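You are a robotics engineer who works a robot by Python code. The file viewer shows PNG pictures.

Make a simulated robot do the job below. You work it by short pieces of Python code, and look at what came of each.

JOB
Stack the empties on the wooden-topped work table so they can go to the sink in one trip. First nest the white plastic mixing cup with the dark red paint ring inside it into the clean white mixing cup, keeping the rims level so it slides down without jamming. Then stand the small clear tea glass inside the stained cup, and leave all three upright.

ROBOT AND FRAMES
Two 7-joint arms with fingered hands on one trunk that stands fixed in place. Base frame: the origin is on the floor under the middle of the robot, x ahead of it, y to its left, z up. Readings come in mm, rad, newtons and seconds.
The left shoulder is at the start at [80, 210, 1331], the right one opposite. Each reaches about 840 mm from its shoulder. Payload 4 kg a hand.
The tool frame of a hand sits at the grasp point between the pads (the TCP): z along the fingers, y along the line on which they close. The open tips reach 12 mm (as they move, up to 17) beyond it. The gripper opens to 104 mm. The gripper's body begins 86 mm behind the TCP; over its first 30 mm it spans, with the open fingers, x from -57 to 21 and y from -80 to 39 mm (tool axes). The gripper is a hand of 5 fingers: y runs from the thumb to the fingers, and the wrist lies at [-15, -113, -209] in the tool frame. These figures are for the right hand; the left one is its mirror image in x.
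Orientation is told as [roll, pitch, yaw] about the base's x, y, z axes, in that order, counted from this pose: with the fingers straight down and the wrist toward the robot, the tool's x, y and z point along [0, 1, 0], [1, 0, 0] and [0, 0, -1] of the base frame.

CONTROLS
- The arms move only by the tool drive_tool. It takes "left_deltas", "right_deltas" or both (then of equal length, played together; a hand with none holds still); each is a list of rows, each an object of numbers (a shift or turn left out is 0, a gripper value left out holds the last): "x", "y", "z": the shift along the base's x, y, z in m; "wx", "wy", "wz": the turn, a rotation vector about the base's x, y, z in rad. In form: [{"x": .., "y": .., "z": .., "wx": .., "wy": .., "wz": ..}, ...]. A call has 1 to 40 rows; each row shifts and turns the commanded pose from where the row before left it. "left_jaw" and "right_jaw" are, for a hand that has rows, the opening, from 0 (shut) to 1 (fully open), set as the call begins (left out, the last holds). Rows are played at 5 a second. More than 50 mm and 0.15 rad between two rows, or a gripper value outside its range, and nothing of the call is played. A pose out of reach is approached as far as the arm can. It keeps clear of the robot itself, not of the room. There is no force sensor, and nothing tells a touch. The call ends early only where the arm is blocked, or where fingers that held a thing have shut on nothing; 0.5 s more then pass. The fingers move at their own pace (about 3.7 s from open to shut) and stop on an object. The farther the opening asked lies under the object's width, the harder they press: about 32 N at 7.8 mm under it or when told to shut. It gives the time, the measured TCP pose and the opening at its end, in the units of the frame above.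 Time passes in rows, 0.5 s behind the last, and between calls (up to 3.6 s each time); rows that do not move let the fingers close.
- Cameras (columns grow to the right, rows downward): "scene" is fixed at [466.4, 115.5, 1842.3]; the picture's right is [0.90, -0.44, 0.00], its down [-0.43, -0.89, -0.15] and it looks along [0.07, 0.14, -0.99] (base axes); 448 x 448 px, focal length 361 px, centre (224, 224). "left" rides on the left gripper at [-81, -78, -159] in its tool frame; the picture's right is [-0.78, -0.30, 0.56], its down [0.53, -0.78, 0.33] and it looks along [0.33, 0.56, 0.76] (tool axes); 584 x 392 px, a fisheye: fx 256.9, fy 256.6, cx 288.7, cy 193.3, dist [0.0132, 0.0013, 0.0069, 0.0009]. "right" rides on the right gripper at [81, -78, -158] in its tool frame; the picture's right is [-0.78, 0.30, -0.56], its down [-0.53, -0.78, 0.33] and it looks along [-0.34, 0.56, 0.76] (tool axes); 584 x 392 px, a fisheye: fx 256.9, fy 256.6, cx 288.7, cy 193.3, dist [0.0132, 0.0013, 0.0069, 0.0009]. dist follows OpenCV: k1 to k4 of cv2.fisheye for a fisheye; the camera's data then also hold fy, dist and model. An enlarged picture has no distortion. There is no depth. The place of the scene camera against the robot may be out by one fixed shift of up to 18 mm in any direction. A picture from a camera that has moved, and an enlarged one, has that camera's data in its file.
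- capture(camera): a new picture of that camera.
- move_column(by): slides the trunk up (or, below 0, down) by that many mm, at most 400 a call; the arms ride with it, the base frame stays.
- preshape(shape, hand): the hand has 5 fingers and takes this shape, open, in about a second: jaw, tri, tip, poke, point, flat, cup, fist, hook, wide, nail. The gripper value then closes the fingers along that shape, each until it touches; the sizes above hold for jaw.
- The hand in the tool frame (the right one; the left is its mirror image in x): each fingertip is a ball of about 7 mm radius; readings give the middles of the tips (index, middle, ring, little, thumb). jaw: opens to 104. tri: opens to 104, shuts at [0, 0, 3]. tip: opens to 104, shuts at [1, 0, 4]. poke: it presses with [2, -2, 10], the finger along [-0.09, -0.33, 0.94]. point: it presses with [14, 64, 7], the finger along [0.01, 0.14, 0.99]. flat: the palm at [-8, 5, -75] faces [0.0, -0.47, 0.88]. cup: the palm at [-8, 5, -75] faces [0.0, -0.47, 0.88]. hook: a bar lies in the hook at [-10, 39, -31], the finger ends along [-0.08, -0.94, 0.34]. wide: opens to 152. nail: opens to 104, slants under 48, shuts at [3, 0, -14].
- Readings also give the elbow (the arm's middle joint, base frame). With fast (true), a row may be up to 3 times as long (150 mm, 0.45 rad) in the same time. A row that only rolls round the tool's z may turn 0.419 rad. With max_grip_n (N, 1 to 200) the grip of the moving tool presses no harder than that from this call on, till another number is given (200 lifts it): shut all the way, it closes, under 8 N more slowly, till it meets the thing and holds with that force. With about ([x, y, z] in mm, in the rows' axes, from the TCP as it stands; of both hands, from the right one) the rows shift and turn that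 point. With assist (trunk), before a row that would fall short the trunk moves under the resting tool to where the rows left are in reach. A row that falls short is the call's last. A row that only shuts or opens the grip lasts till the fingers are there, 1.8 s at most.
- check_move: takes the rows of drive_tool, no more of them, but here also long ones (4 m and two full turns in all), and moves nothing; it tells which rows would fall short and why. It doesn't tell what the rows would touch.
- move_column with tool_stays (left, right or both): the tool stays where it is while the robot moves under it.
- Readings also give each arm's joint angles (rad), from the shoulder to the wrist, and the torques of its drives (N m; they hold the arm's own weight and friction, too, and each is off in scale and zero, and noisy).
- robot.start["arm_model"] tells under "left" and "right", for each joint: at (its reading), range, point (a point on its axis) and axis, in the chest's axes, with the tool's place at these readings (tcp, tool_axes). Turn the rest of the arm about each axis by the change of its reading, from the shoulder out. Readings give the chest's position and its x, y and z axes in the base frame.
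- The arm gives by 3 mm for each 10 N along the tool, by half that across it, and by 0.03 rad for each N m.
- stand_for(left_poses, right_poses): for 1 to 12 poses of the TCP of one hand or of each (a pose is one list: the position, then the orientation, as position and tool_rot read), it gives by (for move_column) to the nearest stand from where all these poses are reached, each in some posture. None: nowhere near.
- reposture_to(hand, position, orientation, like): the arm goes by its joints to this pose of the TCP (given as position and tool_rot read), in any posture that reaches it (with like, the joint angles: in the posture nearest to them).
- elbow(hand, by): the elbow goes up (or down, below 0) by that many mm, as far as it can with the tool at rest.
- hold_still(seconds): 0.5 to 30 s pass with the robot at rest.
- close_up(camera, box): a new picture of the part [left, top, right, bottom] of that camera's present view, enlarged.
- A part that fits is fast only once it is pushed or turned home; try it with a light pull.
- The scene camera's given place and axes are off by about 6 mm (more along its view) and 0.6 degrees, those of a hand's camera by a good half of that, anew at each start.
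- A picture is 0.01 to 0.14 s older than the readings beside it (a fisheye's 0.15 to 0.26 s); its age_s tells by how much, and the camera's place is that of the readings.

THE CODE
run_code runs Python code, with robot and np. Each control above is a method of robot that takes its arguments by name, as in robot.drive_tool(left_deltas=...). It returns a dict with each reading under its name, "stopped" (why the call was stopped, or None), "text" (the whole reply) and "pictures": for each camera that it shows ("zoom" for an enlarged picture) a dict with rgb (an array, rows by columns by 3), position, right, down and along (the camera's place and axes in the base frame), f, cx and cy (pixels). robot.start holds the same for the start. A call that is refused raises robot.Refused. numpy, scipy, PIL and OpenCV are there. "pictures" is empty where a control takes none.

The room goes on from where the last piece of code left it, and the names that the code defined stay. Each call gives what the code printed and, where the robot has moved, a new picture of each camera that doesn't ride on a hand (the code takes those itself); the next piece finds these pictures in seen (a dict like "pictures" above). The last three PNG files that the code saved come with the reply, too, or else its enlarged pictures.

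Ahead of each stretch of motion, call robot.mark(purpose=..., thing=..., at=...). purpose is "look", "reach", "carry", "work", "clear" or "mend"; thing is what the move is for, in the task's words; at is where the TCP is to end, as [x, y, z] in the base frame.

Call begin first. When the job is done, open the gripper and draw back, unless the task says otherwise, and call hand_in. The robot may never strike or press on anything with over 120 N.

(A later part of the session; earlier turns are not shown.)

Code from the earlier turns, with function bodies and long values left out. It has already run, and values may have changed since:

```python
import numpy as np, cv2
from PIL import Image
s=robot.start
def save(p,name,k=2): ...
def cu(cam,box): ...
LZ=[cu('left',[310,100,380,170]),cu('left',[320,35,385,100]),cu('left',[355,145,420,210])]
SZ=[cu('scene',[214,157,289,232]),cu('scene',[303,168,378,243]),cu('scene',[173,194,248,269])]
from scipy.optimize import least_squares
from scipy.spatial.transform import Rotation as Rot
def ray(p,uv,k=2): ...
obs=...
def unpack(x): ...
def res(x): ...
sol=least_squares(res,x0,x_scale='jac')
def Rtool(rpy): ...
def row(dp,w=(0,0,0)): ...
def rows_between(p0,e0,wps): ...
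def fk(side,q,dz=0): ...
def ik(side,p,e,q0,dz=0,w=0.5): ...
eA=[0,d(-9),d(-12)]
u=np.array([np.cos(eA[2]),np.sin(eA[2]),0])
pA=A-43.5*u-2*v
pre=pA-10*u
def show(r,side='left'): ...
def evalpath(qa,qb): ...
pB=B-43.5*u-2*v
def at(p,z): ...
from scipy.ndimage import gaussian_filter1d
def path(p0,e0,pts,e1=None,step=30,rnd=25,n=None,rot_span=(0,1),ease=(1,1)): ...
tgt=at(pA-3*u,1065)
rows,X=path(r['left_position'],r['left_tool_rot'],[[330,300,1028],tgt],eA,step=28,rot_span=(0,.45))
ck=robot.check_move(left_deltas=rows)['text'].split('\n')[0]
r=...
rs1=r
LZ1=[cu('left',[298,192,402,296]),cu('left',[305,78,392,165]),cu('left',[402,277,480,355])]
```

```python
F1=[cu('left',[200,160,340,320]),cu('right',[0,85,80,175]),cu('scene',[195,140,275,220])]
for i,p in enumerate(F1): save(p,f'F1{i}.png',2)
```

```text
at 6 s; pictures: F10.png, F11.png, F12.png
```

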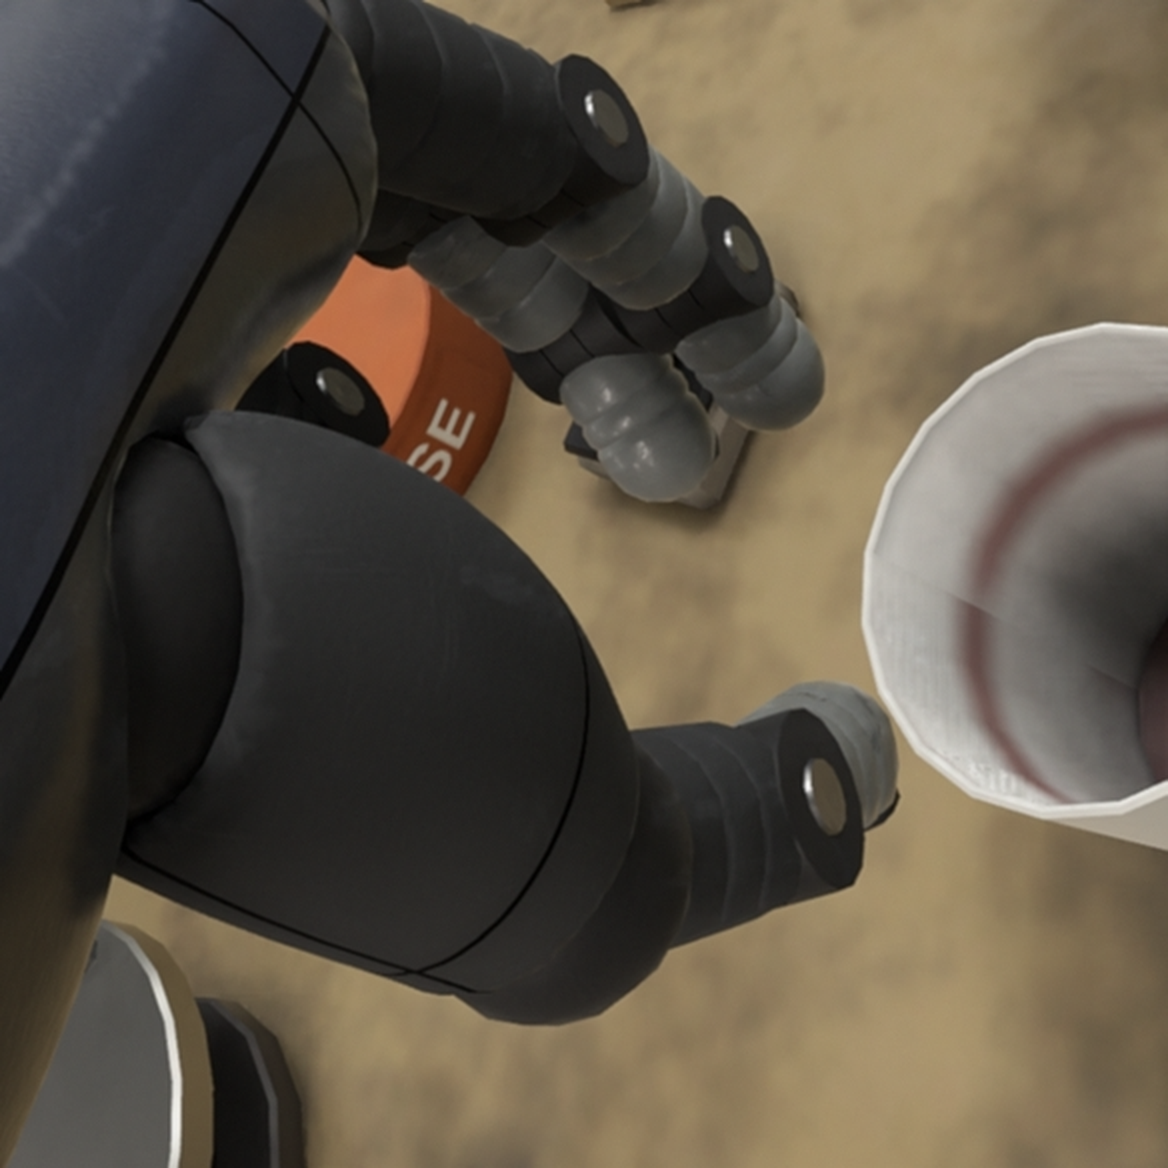

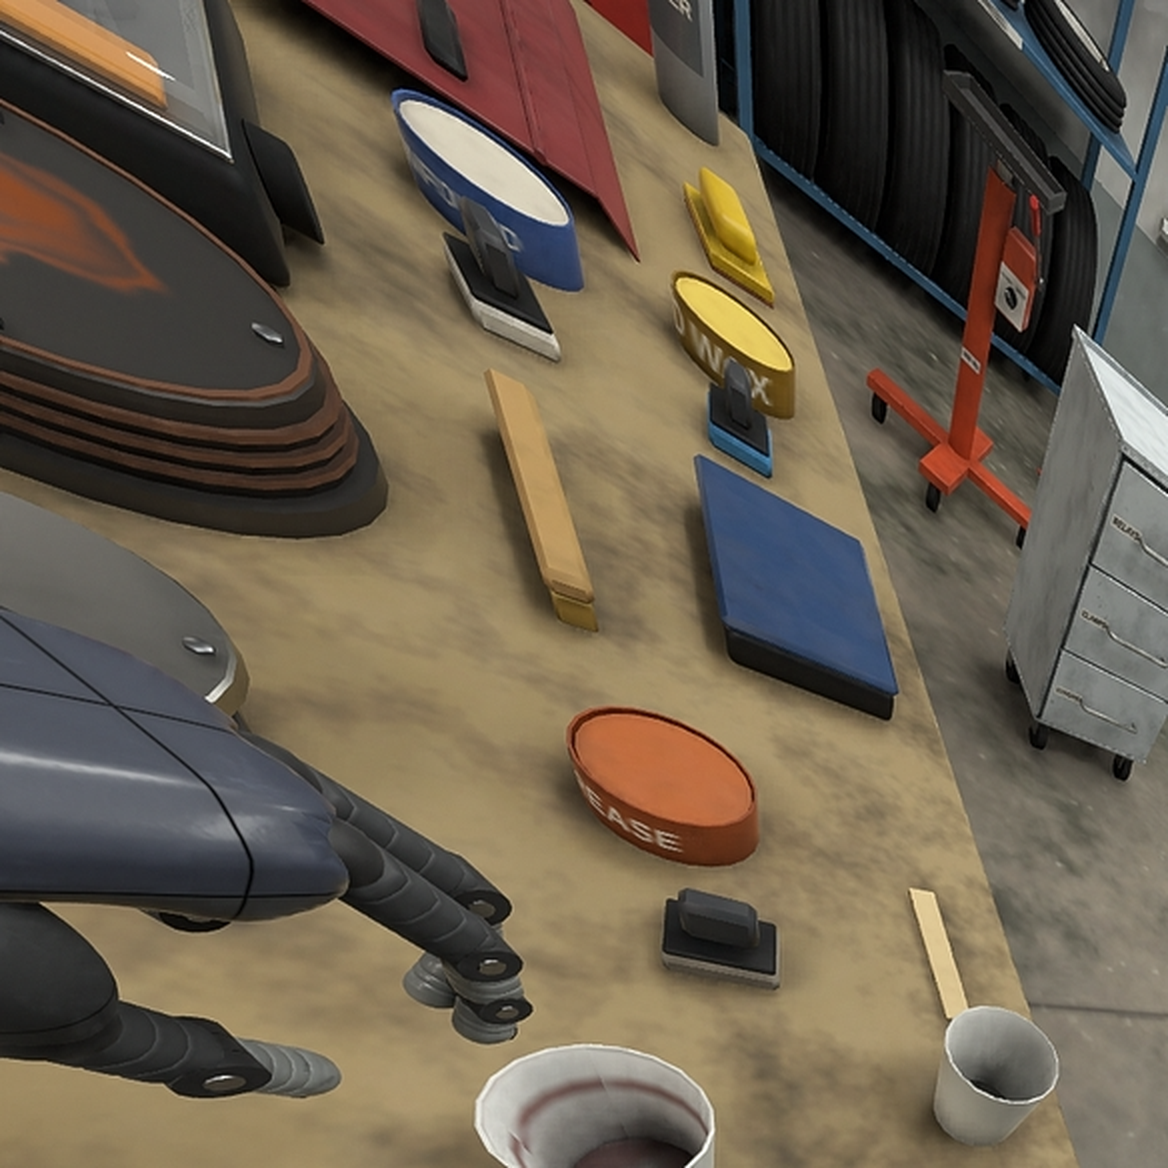

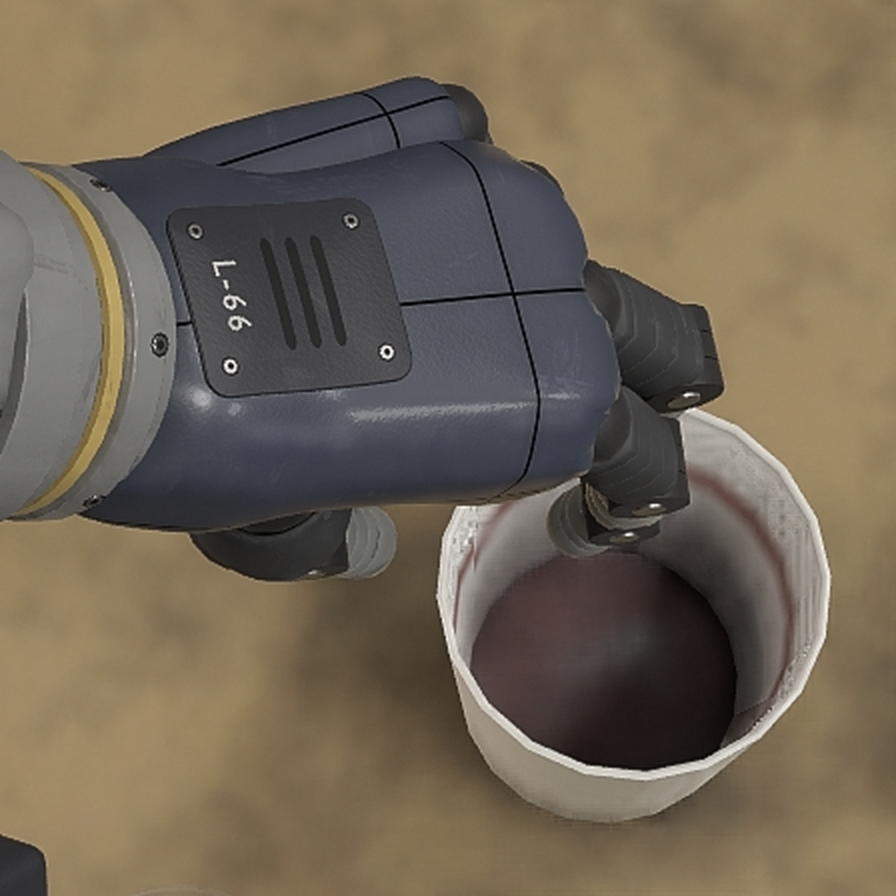

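```python
obs+=[
('A_top','L',LZ1[0],[(108,612),(114,511),(144,407),(199,314),(275,238),(368,186),(472,160),(578,171),(674,213),(751,287),(799,391),(812,514),(783,645),(716,765),(616,853),(498,901),(380,908),(274,875),(189,809),(133,718)]),
('A_bot','L',LZ1[0],[(733,996),(816,993),(892,963),(957,908),(998,834),(1013,751),(1002,668)]),
('A_floor','L',LZ1[0],[(759,501),(692,510),(628,541),(574,592),(538,655),(525,725),(533,805)]),
('A_floor','S',SZ[0],[(275,505),(290,455),(318,420),(362,393),(410,382),(455,387),(495,406),(531,439),(553,482),(560,527),(553,570)]),
('B_top','L',LZ1[1],[(152,580),(171,510),(212,434),(272,361),(345,296),(430,244),(518,210),(601,198),(671,211),(719,251),(738,315),(724,396),(680,485),(610,569),(521,640),(424,690),(331,717),(251,717),(192,690),(159,642)]),
('B_bot','L',LZ1[1],[(540,1026),(586,1054),(649,1061),(717,1049),(786,1019),(848,974),(895,918),(925,857),(932,798)]),
('G_top','L',LZ1[2],[(155,410),(172,310),(225,240),(300,196),(400,181),(500,197),(600,235),(700,303),(780,385),(835,480),(861,600),(845,700),(790,780),(715,823),(540,833),(450,802),(365,753),(270,670),(200,570),(165,480)]),
]
def camcorr(p,c6):
    M=np.stack([p['right'],p['down'],p['along']],1)
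    U,_,Vt=np.linalg.svd(M); M=U@Vt
    q=dict(p); M2=M@Rot.from_rotvec(c6[3:]).as_matrix()
    q['position']=p['position']+M@c6[:3]; q['right'],q['down'],q['along']=M2.T
    return q
def tool2base(r,x): return np.array(r['left_position'])+np.array(x)@Rtool(r['left_tool_rot']).T
def base2tool(r,x): return (np.array(x)-np.array(r['left_position']))@Rtool(r['left_tool_rot'])
T=tool2base(rs1,rs1['left_fingertips'])
ptobs=[(T[0],'L',F1[0],(768,375)),(T[1],'L',F1[0],(658,445)),(T[0],'R',F1[1],(483,1018)),(T[1],'R',F1[1],(434,982)),(T[4],'R',F1[1],(305,1073)),(T[0],'S',F1[2],(583,522)),(T[4],'S',F1[2],(360,542))]
def unpack(x):
    zt=x[0]
    c={'A_top':(x[1],x[2],x[3],x[4]),'A_bot':(x[1],x[2],zt,x[5]),'B_top':(x[6],x[7],x[8],x[9]),'B_bot':(x[6],x[7],zt,x[10]),'G_top':tuple(x[11:15]),'A_floor':(x[1],x[2],x[33],x[34])}
    cams={k:x[15+6*i:21+6*i] for i,k in enumerate('RLS')}
    return c,cams
def res(x):
    c,cams=unpack(x); out=[]
    for n,k,p,uv in obs:
        q=camcorr(p,cams[k]+(x[35:41] if any(p is a for a in LZ) else 0)); dd=ray(q,uv); o=q['position']
        cx,cy,z,r_=c[n]
        P=o+dd*((z-o[2])/dd[:,2])[:,None]
        out+=list((np.hypot(P[:,0]-cx,P[:,1]-cy)-r_)/0.3)
    for P,k,p,uv in ptobs:
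        q=camcorr(p,cams[k]); out+=list(np.cross(ray(q,[uv])[0],P-q['position'])/1.0)
    for k,(a,b) in zip('RLS',[(2.2,.005),(2.2,.005),(10,.007)]):
        out+=list(cams[k][:3]/a)+list(cams[k][3:]/b)
    out+=list(x[35:38]/.7)+list(x[38:41]/.003)
    return np.array(out)
sol2=least_squares(res,np.r_[sol.x[:15],np.zeros(18),850,34,np.zeros(6)],x_scale='jac')
c,cams=unpack(sol2.x)
for k,v_ in c.items(): print(k,np.round(v_,1))
print(cams, sol2.x[35:], np.sqrt(np.mean(sol2.fun**2)))
print(np.sqrt(np.diag(np.linalg.inv(sol2.jac.T@sol2.jac)))[:15])
def tri(L):
    Am=np.zeros((3,3));b=np.zeros(3)
    for k,p,uv in L:
        q=camcorr(p,cams[k]); dd=ray(q,[uv])[0]; M=np.eye(3)-np.outer(dd,dd); Am+=M;b+=M@q['position']
    return np.linalg.solve(Am,b)
for n,a,b_,c_ in [('thumb IP',(826,796),(224,1083),(315,573)),('idx DIP',(741,247),(507,1012),(627,538)),('idx PIP',(606,117),(492,967),(650,508))]:
    print(n,base2tool(rs1,tri([('L',F1[0],a),('R',F1[1],b_),('S',F1[2],c_)])).round(1))
print('mid PIP',base2tool(rs1,tri([('R',F1[1],(483,908)),('S',F1[2],(684,399))])).round(1))
def onz(k,p,uv,z):
    q=camcorr(p,cams[k]); dd=ray(q,uv); o=q['position']; return o+dd*((z-o[2])/dd[:,2])[:,None]
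P=onz('L',LZ1[0],[(792,513),(765,637),(701,749),(607,833),(495,880),(782,396),(122,612),(473,175)],c['A_top'][2]); print('inner rim r',np.hypot(P[:,0]-c['A_top'][0],P[:,1]-c['A_top'][1]))
```

```text
A_top [625.7 287.  952.3  44.7]
A_bot [625.7 287.  853.1  35.9]
B_top [818.4 155.7 952.5  44.8]
B_bot [818.4 155.7 853.1  35.6]
G_top [491.  248.9 936.7  28.8]
A_floor [625.7 287.  855.1  33.6]
{'R': array([-2.6596,  2.8108, -2.4707,  0.0022,  0.0086, -0.007 ]), 'L': array([ 1.1844, -3.028 ,  1.7851, -0.0029,  0.0001,  0.0008]), 'S': array([-8.4995, -5.1483,  0.5371,  0.0011,  0.0059,  0.011 ])} [-0.1091 -0.3727 -0.1788 -0.0019  0.0018  0.0004] 0.6307283071351929
[1.3645 0.5881 0.5736 1.1762 0.1157 0.1458 0.9865 0.7423 1.1941 0.121  0.1574 0.52   0.5749 1.2061 0.079 ]
thumb IP [ -8.6 -32.9 -16.3]
idx DIP [-18.2  27.7 -10.8]
idx PIP [-19.7  33.9 -35.1]
mid PIP [ -0.7  45.8 -32.8]
inner rim r [42.4437 42.4967 42.6655 42.6597 42.5383 42.6999 42.7404 42.8699]
at 6 s; pictures: none, as the robot has not moved
```

```python
A=np.array(c['A_top'][:3]);B=np.array(c['B_top'][:3]);G=np.array(c['G_top'][:3]);ZT=c['A_bot'][2]
for n,k,p,uv in obs:
    if n in('A_top','B_top'):
        P=onz(k,p,uv,c[n][2]); a=np.arctan2(P[:,1]-c[n][1],P[:,0]-c[n][0]); print(n,k,np.degrees(np.angle(np.exp(20j*a).mean())/20).round(1))
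robot.mark(purpose='reach',thing='stained mixing cup',at=[584.,296.,947.])
r=robot.move_column(by=-119); show(r); rs2=r
def proj(k,p,P,kk=2):
    q=camcorr(p,cams[k]); D=np.atleast_2d(P)-q['position']; x=D@q['right'];y=D@q['down'];z=D@q['along']
    if 'dist' in p:
        rr=np.hypot(x,y); th=np.arctan2(rr,z); k1,k2,k3,k4=p['dist']; td=th*(1+k1*th**2+k2*th**4+k3*th**6+k4*th**8)
        return np.stack([p['cx']+p['f']*td*x/rr,p['cy']+p['fy']*td*y/rr],1)*kk
    return np.stack([p['cx']+p['f']*x/z,p['cy']+p['f']*y/z],1)*kk
def circ(C,r_,n=(0,0,1),N=60):
    n=np.array(n,float);n/=np.linalg.norm(n); a=np.cross([0,1,0],n);a/=np.linalg.norm(a);b=np.cross(n,a)
    t=np.linspace(0,2*np.pi,N,endpoint=False); return np.array(C)+r_*(np.cos(t)[:,None]*a+np.sin(t)[:,None]*b)
def overlay(k,p,sets,name):
    im=cv2.resize(p['rgb'].astype(np.uint8),None,fx=2,fy=2,interpolation=cv2.INTER_LANCZOS4)
    for S_,col in zip(sets,[(255,0,0),(0,255,0),(0,128,255),(255,255,0),(255,0,255)]*3):
        for x,y in proj(k,p,S_): cv2.circle(im,(int(round(x)),int(round(y))),2,col,-1)
    Image.fromarray(im).save(name)
L2=robot.capture(camera='left')['pictures']['left'];R2=robot.capture(camera='right')['pictures']['right']
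save(L2,'L2.png');save(R2,'R2.png')
LZ2=cu('left',[225,155,375,305])
overlay('L',LZ2,[circ(A,44.7),circ(at(A,ZT),35.8),tool2base(r,r['left_fingertips'])],'o.png')
```

```text
A_top R -5.7
A_top L -5.4
A_top S -5.9
B_top R 0.8
B_top L 0.9
B_top S 0.5
A_top L -5.7
B_top L 0.9
stopped None t 8.3
position [582.8, 296.4, 947.8]
tool_rot [0.0, -0.159, -0.21]
gripper_width 27.4
shape tri
fingertips [[-8.6, 20.9, 3.6], [7.8, 21.0, 4.0], [25.3, -7.2, -55.0], [36.0, -8.1, -62.5], [0.2, -23.7, 3.1]]
joint angles [-0.264, 0.778, 0.909, 1.592, -0.002, -1.543, -0.874]
joint torques [-0.69, 7.64, -2.15, 4.09, 0.67, 0.57, -0.01]
elbow [272.4, 142.6, 989.5]
chest [2.8, 1.9, 1212.3] right [591.3, 23.8, 1076.5]
at 9 s; pictures: scene, L2.png, R2.png, o.png
```

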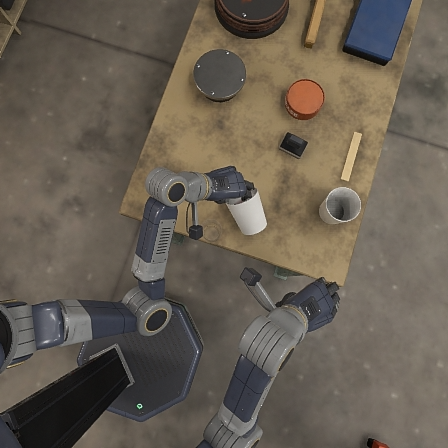

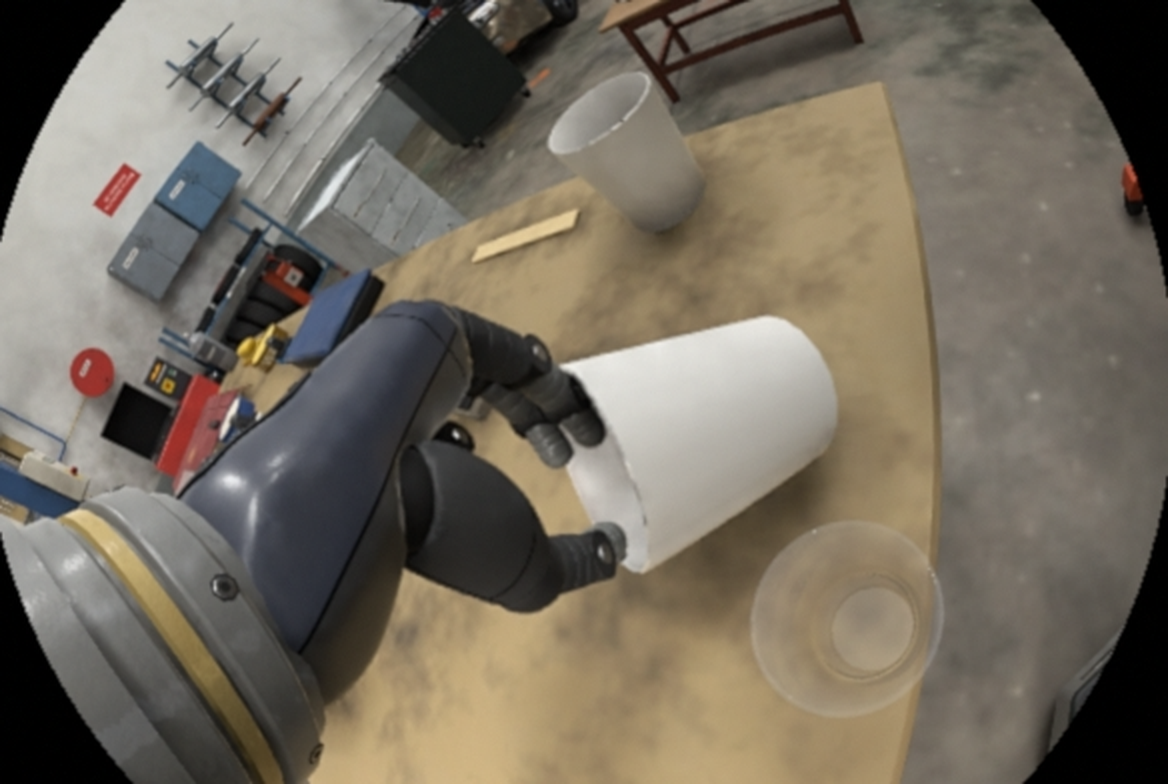

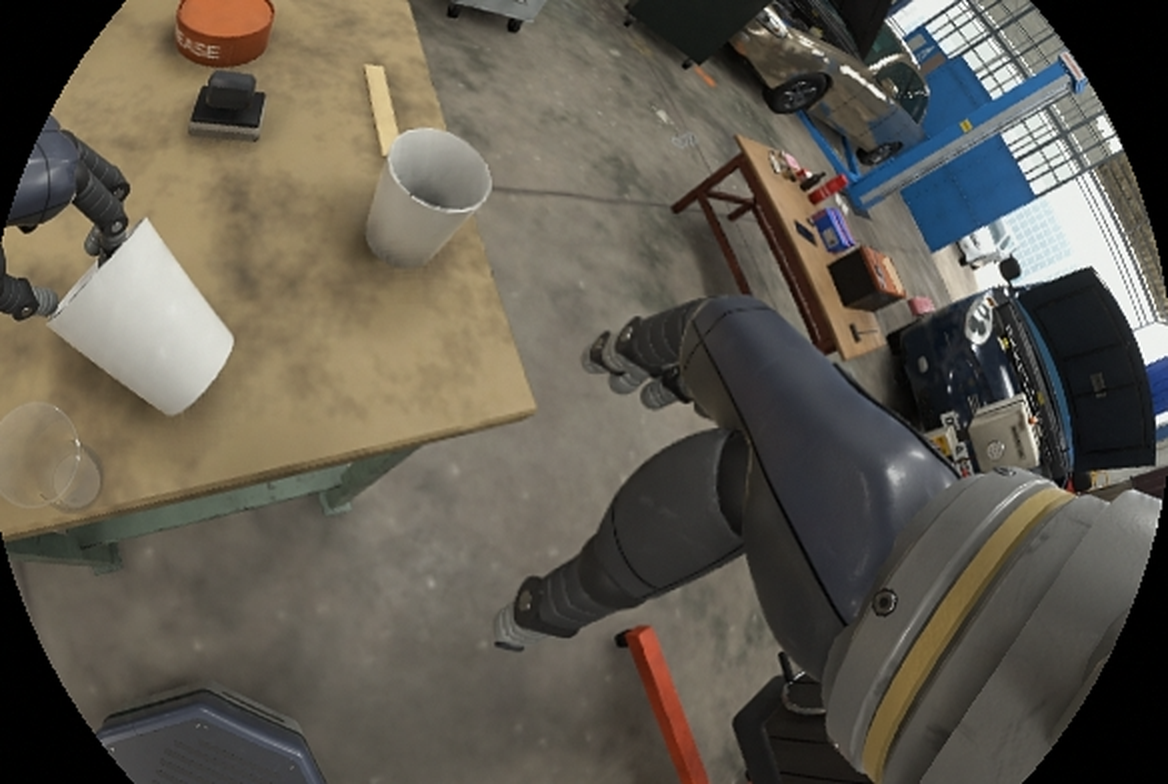

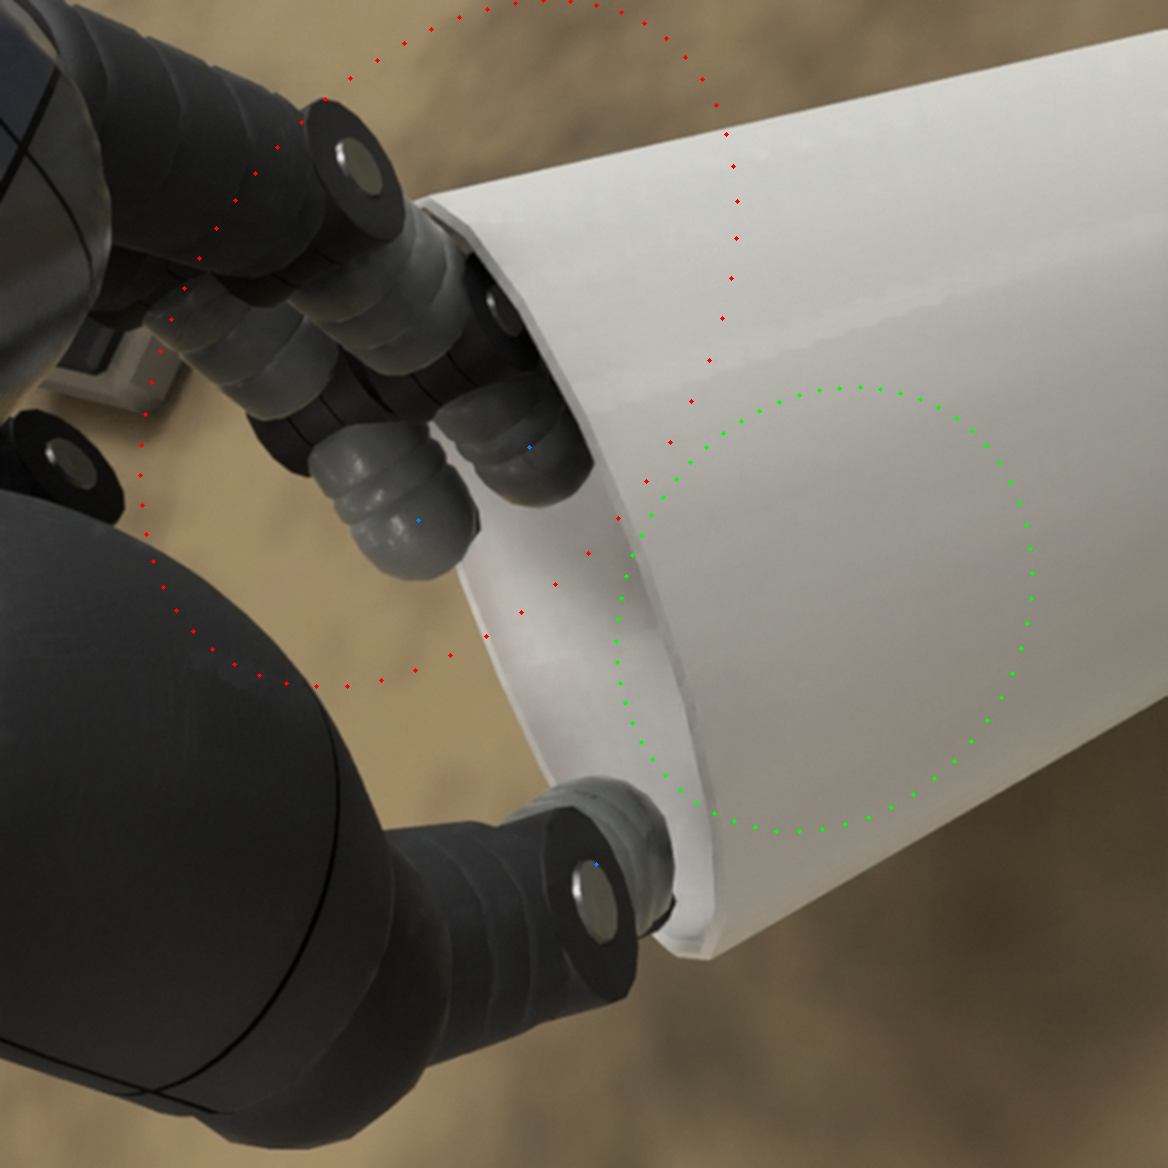

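```python
M=[cu('left',[265,140,430,305]),cu('right',[15,100,130,215]),cu('scene',[205,165,280,240])]
for i,p in enumerate(M): save(p,f'M{i}.png',2)
```

```text
at 9 s; pictures: M0.png, M1.png, M2.png
```

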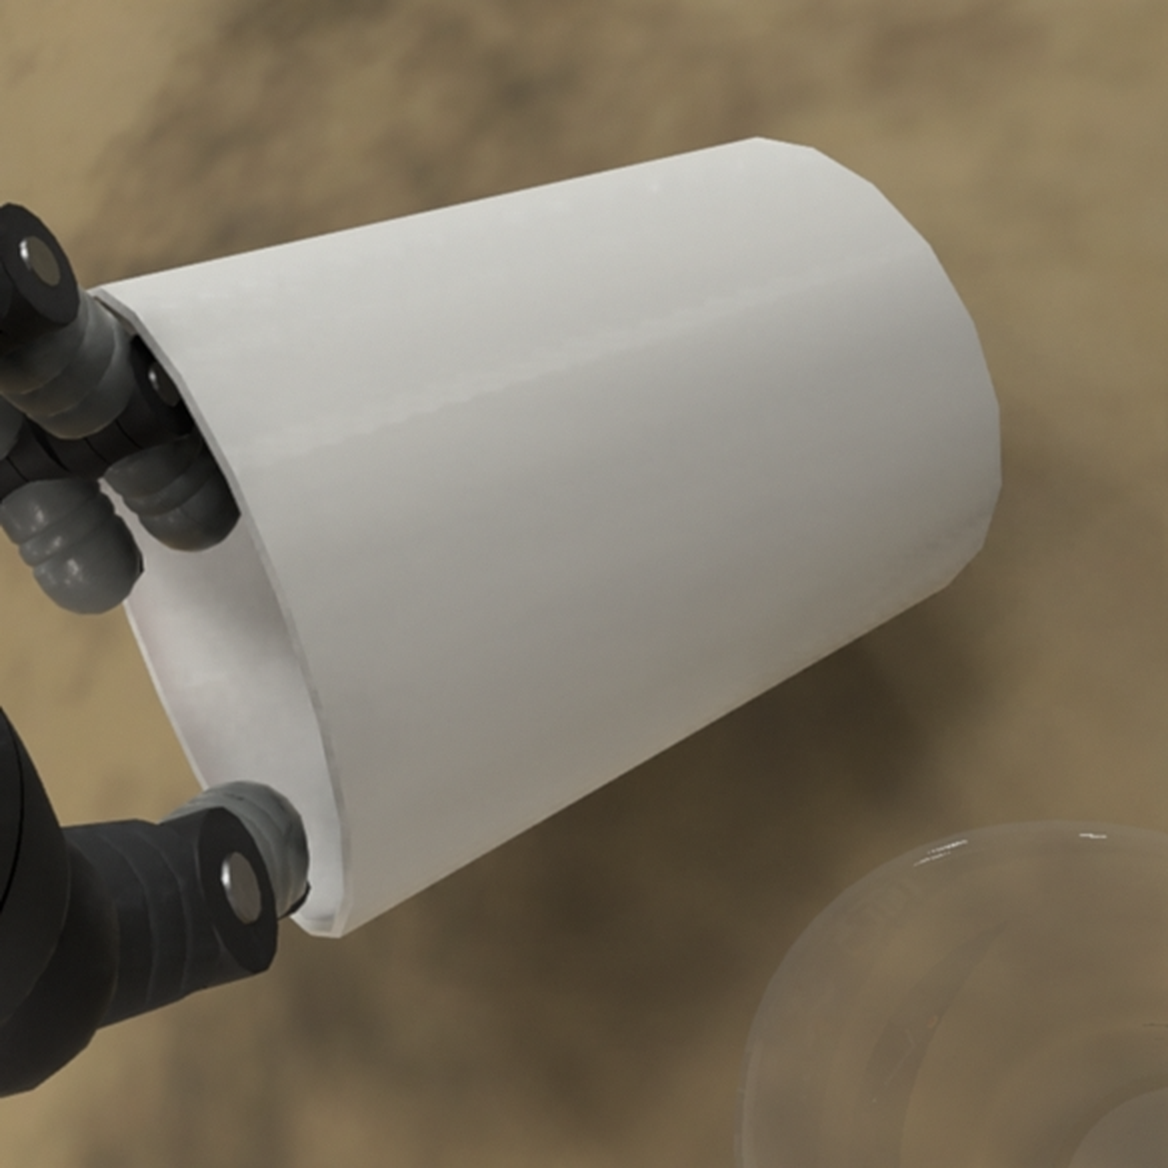

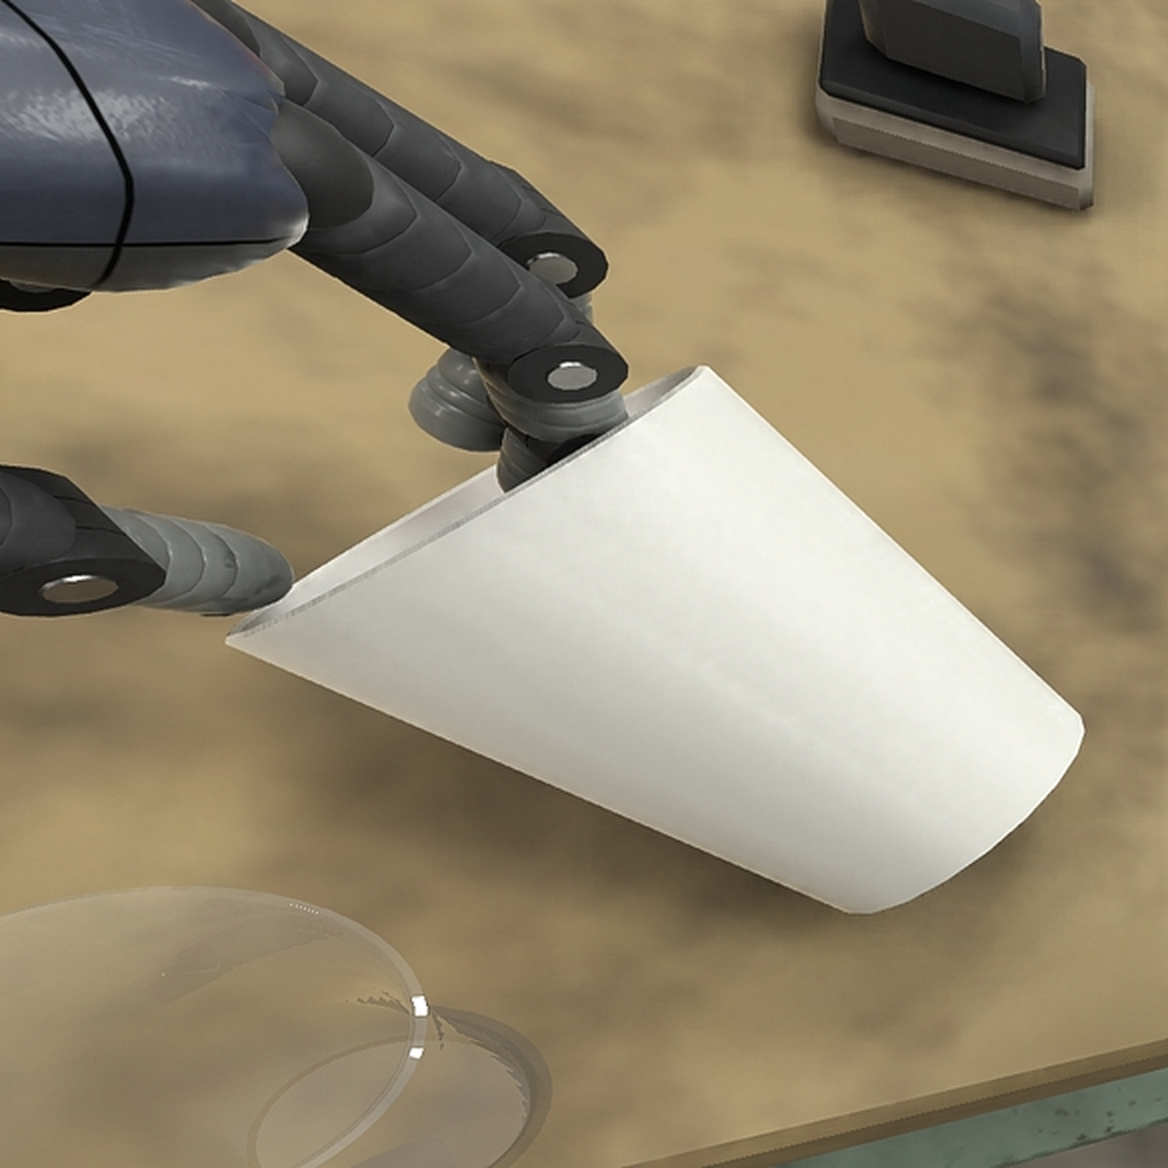

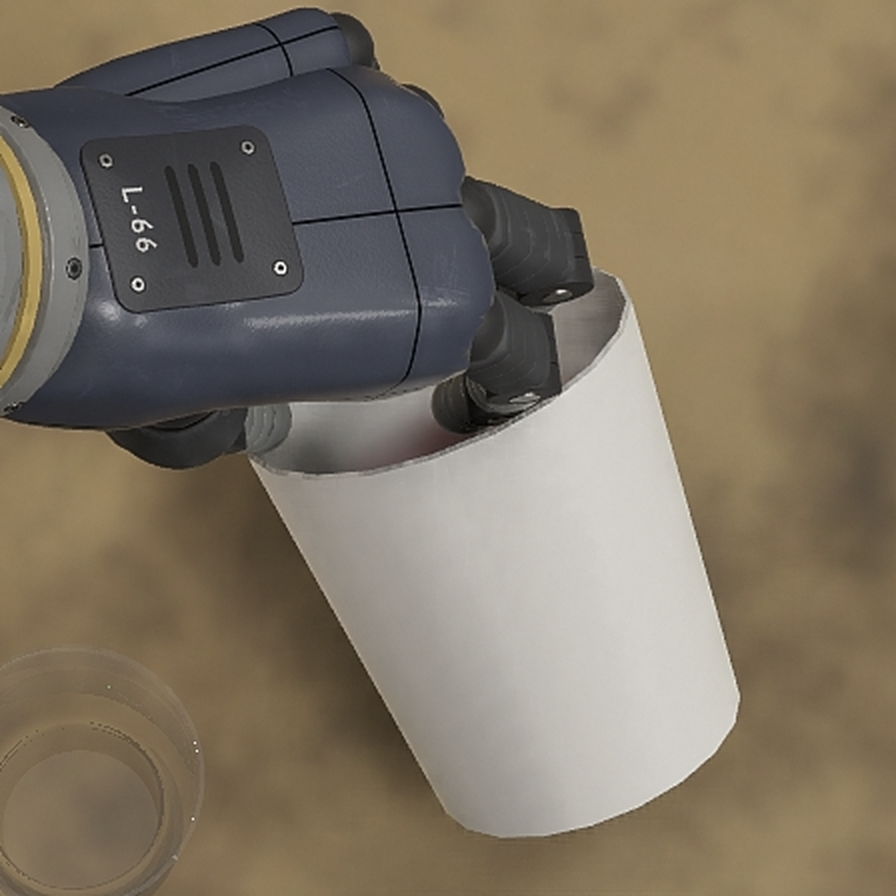

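```python
HC,RT,RB=99.3,44.7,35.8
def raycirc(k,p,uv,C,n,r_):
    q=camcorr(p,cams[k]); dd=ray(q,uv); S_=circ(C,r_,n,N=1440)-q['position']
    D=np.linalg.norm(np.cross(S_[None],dd[:,None]),axis=2); 
    t=((C-q['position'])@n)/(dd@n); P=q['position']+dd*t[:,None]
    return D.min(1)*np.sign(np.linalg.norm(P-C,axis=1)-r_)
def fitcup(O,C0,n0,H=HC,rt=RT,rb=RB):
    n0=np.array(n0,float);n0/=np.linalg.norm(n0); a=np.cross([0,1,0],n0);a/=np.linalg.norm(a);b=np.cross(n0,a)
    def un(x):
        n=n0+x[3]*a/100+x[4]*b/100; return np.array(C0)+x[:3],n/np.linalg.norm(n)
    def f(x):
        C,n=un(x); o=[]
        for w,k,p,uv in O:
            o+=list(raycirc(k,p,uv,C if w=='t' else C-H*n,n,rt if w=='t' else rb))
        return np.array(o)
    def J(x): 
        return np.stack([(f(x+.1*e)-f(x-.1*e))/.2 for e in np.eye(5)],1)
    so=least_squares(f,np.zeros(5),jac=J,loss='soft_l1',f_scale=.7); C,n=un(so.x)
    return C,n,np.sqrt(np.mean(so.fun**2))
O=[('t','L',M[0],[(105,286),(145,315),(185,380),(240,475),(292,600),(330,730),(350,840),(352,905),(340,937),(308,933),(125,605),(165,715),(205,790)]),
('b','L',M[0],[(757,137),(812,148),(874,186),(931,247),(975,325),(999,405),(1002,484),(982,547),(945,587)]),
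('t','R',M[1],[(225,641),(260,631),(350,585),(470,520),(590,450),(680,390),(706,366),(300,580),(400,520),(495,465),(625,396),(695,366)]),
('b','R',M[1],[(1080,714),(1084,731),(1075,759),(1052,795),(1015,832),(970,868),(922,896),(880,911),(848,912)]),
('t','S',M[2],[(250,460),(272,473),(312,479),(365,477),(424,464),(487,440),(545,406),(592,367),(620,330),(630,300),(618,277),(595,266)]),
('b','S',M[2],[(446,813),(467,830),(502,837),(546,836),(594,826),(642,808),(685,784),(718,754),(737,723),(740,696)])]
Cm,nm,e=fitcup(O,[595,290,935],[-.1,.8,.6]); print(Cm,nm,e,'tilt',np.degrees(np.arccos(nm[2])),'az',np.degrees(np.arctan2(nm[1],nm[0])))
print(fitcup(O[:2],Cm,nm))
bc=circ(Cm-HC*nm,RB,nm,360); piv=bc[bc[:,2].argmin()]; print('base centre',Cm-HC*nm,'pivot',piv)
tc=circ(Cm,RT,nm,360); print('rim top',tc[tc[:,2].argmax()],'rim low',tc[tc[:,2].argmin()])
parts={'idx tip':[-8.6,20.9,3.6],'idx DIP':[-10,27.7,-10.8],'idx PIP':[-11,33.9,-35],'mid tip':[7.8,21,4],'mid DIP':[8,37,-8],'thumb tip':[.2,-23.7,3.1],'thumb IP':[0,-33,-16]}
for k,x in parts.items():
    P=tool2base(rs2,x); D=P-Cm; print(k,P.round(1),'axial',(D@nm).round(1),'radial',np.linalg.norm(np.cross(D,nm)).round(1))
print('cup in tool',base2tool(rs2,Cm),nm@Rtool(rs2['left_tool_rot']))
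print(rs2['text'])
```

```text
[598.7138 293.3355 935.0644] [-0.015   0.824   0.5664] 1.1073384287263586 tilt 55.49823243967447 az 91.0400455029724
(array([595.3141, 293.1234, 938.4964]), array([-0.0288,  0.8164,  0.5767]), np.float64(0.16194010399263734))
base centre [600.1992 211.5149 878.8177] pivot [599.7285 231.7879 849.3148]
rim top [599.3015 268.0226 971.9019] rim low [598.1261 318.6484 898.2269]
idx tip [601.7 283.6 947.6] axial -1.0 radial 16.1
idx DIP [605.8 281.3 962.8] axial 5.7 radial 30.6
idx PIP [607.8 279.8 987.7] axial 18.6 radial 51.9
mid tip [605.3 299.6 947.2] axial 11.9 radial 9.4
mid DIP [619.  296.9 961.6] axial 17.6 radial 28.5
thumb tip [560.4 301.4 941. ] axial 10.5 radial 38.1
thumb IP [548.5 303.7 958.4] axial 22.5 radial 51.7
cup in tool [ 0.3202 13.9822 15.1404] [ 0.8028 -0.0944 -0.5888]
t: 8.3
left_position: [582.8, 296.4, 947.8]
left_tool_rot: [0.0, -0.159, -0.21]
left_gripper_width: 27.4
left_shape: tri
left_fingertips: [[-8.6, 20.9, 3.6], [7.8, 21.0, 4.0], [25.3, -7.2, -55.0], [36.0, -8.1, -62.5], [0.2, -23.7, 3.1]]
left_joint angles: [-0.264, 0.778, 0.909, 1.592, -0.002, -1.543, -0.874]
left_joint torques: [-0.69, 7.64, -2.15, 4.09, 0.67, 0.57, -0.01]
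left_elbow: [272.4, 142.6, 989.5]
right_position: [591.3, 23.8, 1076.5]
right_tool_rot: [-0.001, 0.001, 0.001]
right_gripper_width: 103.7
right_shape: jaw
right_fingertips: [[6.0, 58.1, 3.2], [-11.5, 58.5, 3.4], [-27.4, 58.8, 0.5], [-43.2, 57.2, -18.8], [0.4, -59.3, 2.7]]
right_joint angles: [-0.234, 1.152, -0.454, 1.286, 0.093, -1.813, 0.6]
right_joint torques: [-0.24, 15.01, 1.32, 4.94, -0.6, 0.83, 0.01]
right_elbow: [339.3, -157.7, 1074.5]
trunk travel left (down, up): [-587.0, 253.0]
chest position: [2.8, 1.9, 1212.3]
chest axes: [[1.0, 0.0, -0.0029], [0.0, 1.0, -0.0006], [0.0029, 0.0006, 1.0]]
at 9 s; pictures: none, as the robot has not moved
```

```python
Cm,nm,e=fitcup(O[:2],Cm,nm)
bc=circ(Cm-HC*nm,RB,nm,360); piv=bc[bc[:,2].argmin()]; print('pivot',piv)
az=np.arctan2(nm[1],nm[0]); h=np.array([np.cos(az),np.sin(az),0]); ez=np.array([0,0,1.])
def cup_at(t):
    n=np.sin(t)*h+np.cos(t)*ez; w=np.cos(t)*h-np.sin(t)*ez
    return piv-RB*w+HC*n,n
caps={'idx':[('idx tip','idx DIP',7.5),('idx DIP','idx PIP',8.5)],'mid':[('mid tip','mid DIP',7.5)],'th':[('thumb tip','thumb IP',8.5)]}
def clear(dp,t):
    C,n=cup_at(t); ring=circ(C,43.7,n,240); o={}
    for k,L in caps.items():
        m=1e9
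        for a,b,rr in L:
            S_=np.linspace(tool2base(rs2,parts[a]),tool2base(rs2,parts[b]),15)+dp
            m=min(m,np.linalg.norm(S_[:,None]-ring[None],axis=2).min()-rr-1)
        o[k]=round(m,1)
    return o
print('now',np.degrees(np.arccos(nm[2])),clear(np.zeros(3),np.arccos(nm[2])))
for dy,dz in [(5,5),(10,9),(20,17),(30,22),(36,24),(45,26),(55,26)]:
    dp=-h*dy+ez*dz
    ts=np.radians(np.arange(0,60,.5)); cl=[clear(dp,t) for t in ts]
    i=next((i for i,x in enumerate(cl) if x['idx']<=0.5),None)
    print(dy,dz,np.degrees(ts[i]),cl[i],'min over fall',min(x['th'] for x in cl[:i+1]),min(x['mid'] for x in cl[:i+1]))
E=onz('L',LZ1[2],[(720,0),(770,720),(803,1160)],ZT); print('edge',E); ed=(E[0]-E[2]);ed/=np.linalg.norm(ed); en=np.array([-ed[1],ed[0],0])
print('upright centre',cup_at(0)[0],'dist to edge',(cup_at(0)[0]-E[1])@en,'glass',(G-E[1])@en)
overlay('L',L2,[circ(B,44.7),circ(G,28.8),circ(at(cup_at(0)[0],ZT),RB),circ(at(A,ZT),RB)],'o.png')
print('ring joint',base2tool(rs1,tri([('L',F1[0],(338,388)),('R',F1[1],(185,912))])))
```

```text
pivot [597.7551 232.6976 851.9812]
now 54.778374915885856 {'idx': np.float64(2.0), 'mid': np.float64(13.0), 'th': np.float64(3.1)}
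5 5 53.5 {'idx': np.float64(0.0), 'mid': np.float64(11.2), 'th': np.float64(3.0)} min over fall 3.0 9.6
10 9 51.5 {'idx': np.float64(-0.5), 'mid': np.float64(10.8), 'th': np.float64(2.7)} min over fall 2.7 10.5
20 17 47.0 {'idx': np.float64(-0.0), 'mid': np.float64(11.8), 'th': np.float64(2.9)} min over fall 2.9 11.8
30 22 43.0 {'idx': np.float64(0.5), 'mid': np.float64(11.9), 'th': np.float64(2.1)} min over fall 2.1 11.9
36 24 40.5 {'idx': np.float64(0.3), 'mid': np.float64(11.9), 'th': np.float64(1.6)} min over fall 1.6 11.9
45 26 36.5 {'idx': np.float64(0.5), 'mid': np.float64(12.2), 'th': np.float64(0.9)} min over fall 0.9 12.2
55 26 32.5 {'idx': np.float64(-0.5), 'mid': np.float64(11.0), 'th': np.float64(-0.9)} min over fall -0.9 11.0
edge [[525.3406 184.7014 853.0534]
 [465.4572 244.9245 853.0534]
 [435.3083 274.9459 853.0534]]
upright centre [599.0162 196.9198 951.2812] dist to edge 60.64702842717993 glass 20.916247761986256
ring joint [ -6.4636  -2.062  -68.3533]
at 9 s; pictures: o.png
```

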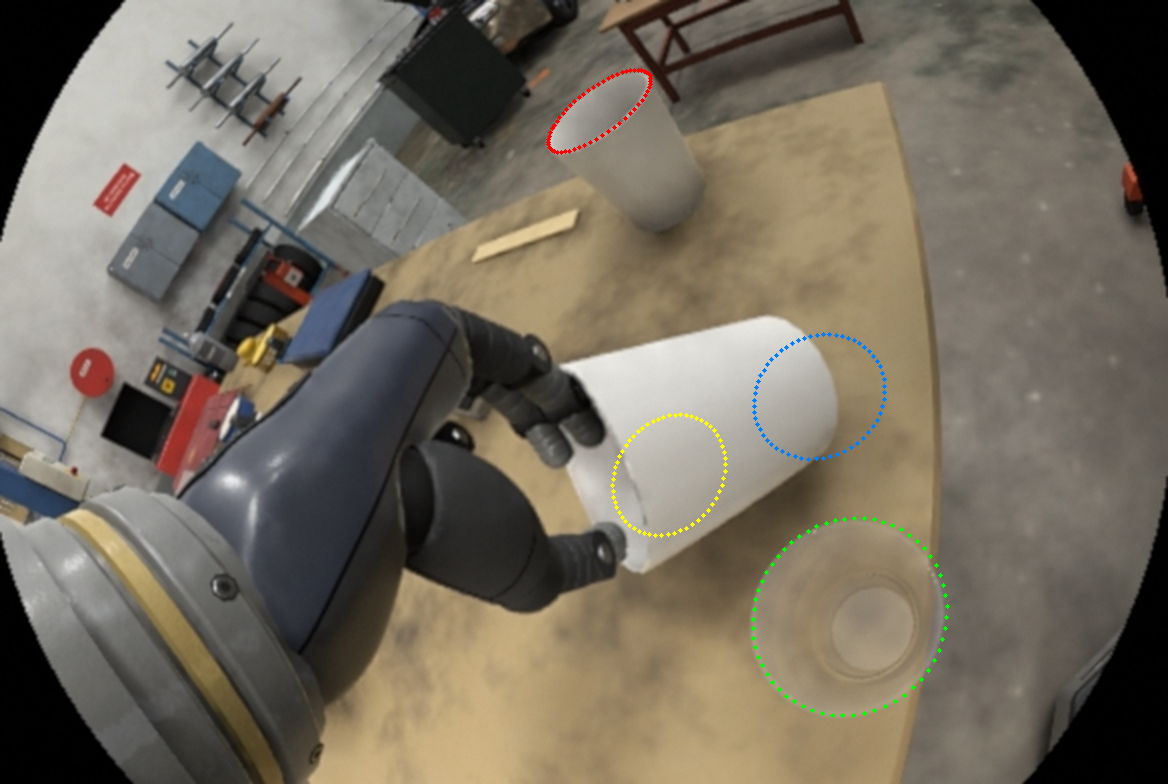

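```python
p2=np.array(rs2['left_position'])
robot.mark(purpose='mend',thing='stained mixing cup',at=[float(a) for a in p2-h*54+ez*28])
W=[(0,0),(2,2),(5,5),(9,8.5),(13,12),(17,15),(21,18),(24,20)]
rows=[row(-h*(b[0]-a[0])+ez*(b[1]-a[1])) for a,b in zip(W,W[1:])]
print(robot.check_move(left_deltas=rows+[row(-h*30+ez*8)])['text'].split('\n')[0])
r=robot.drive_tool(left_deltas=rows); show(r); rs3=r
M=[cu('left',[265,140,430,305]),cu('right',[15,100,130,215]),cu('scene',[205,170,280,245])]
for i,p in enumerate(M): save(p,f'M{i}.png',2)
```

```text
every row is in reach
stopped None t 10.5
position [584.3, 272.4, 966.2]
tool_rot [0.0, -0.159, -0.21]
gripper_width 27.4
shape tri
fingertips [[-8.6, 20.9, 3.6], [7.8, 21.0, 4.0], [25.3, -7.2, -55.0], [36.0, -8.1, -62.5], [0.2, -23.7, 3.1]]
joint angles [-0.314, 0.796, 0.878, 1.634, -0.042, -1.573, -0.808]
joint torques [0.38, 8.04, -2.49, 4.33, 0.57, 0.5, 0.0]
elbow [273.4, 131.4, 992.6]
chest [3.0, 1.8, 1212.3] right [591.2, 22.5, 1076.1]
at 10 s; pictures: scene, M0.png, M1.png, M2.png
```

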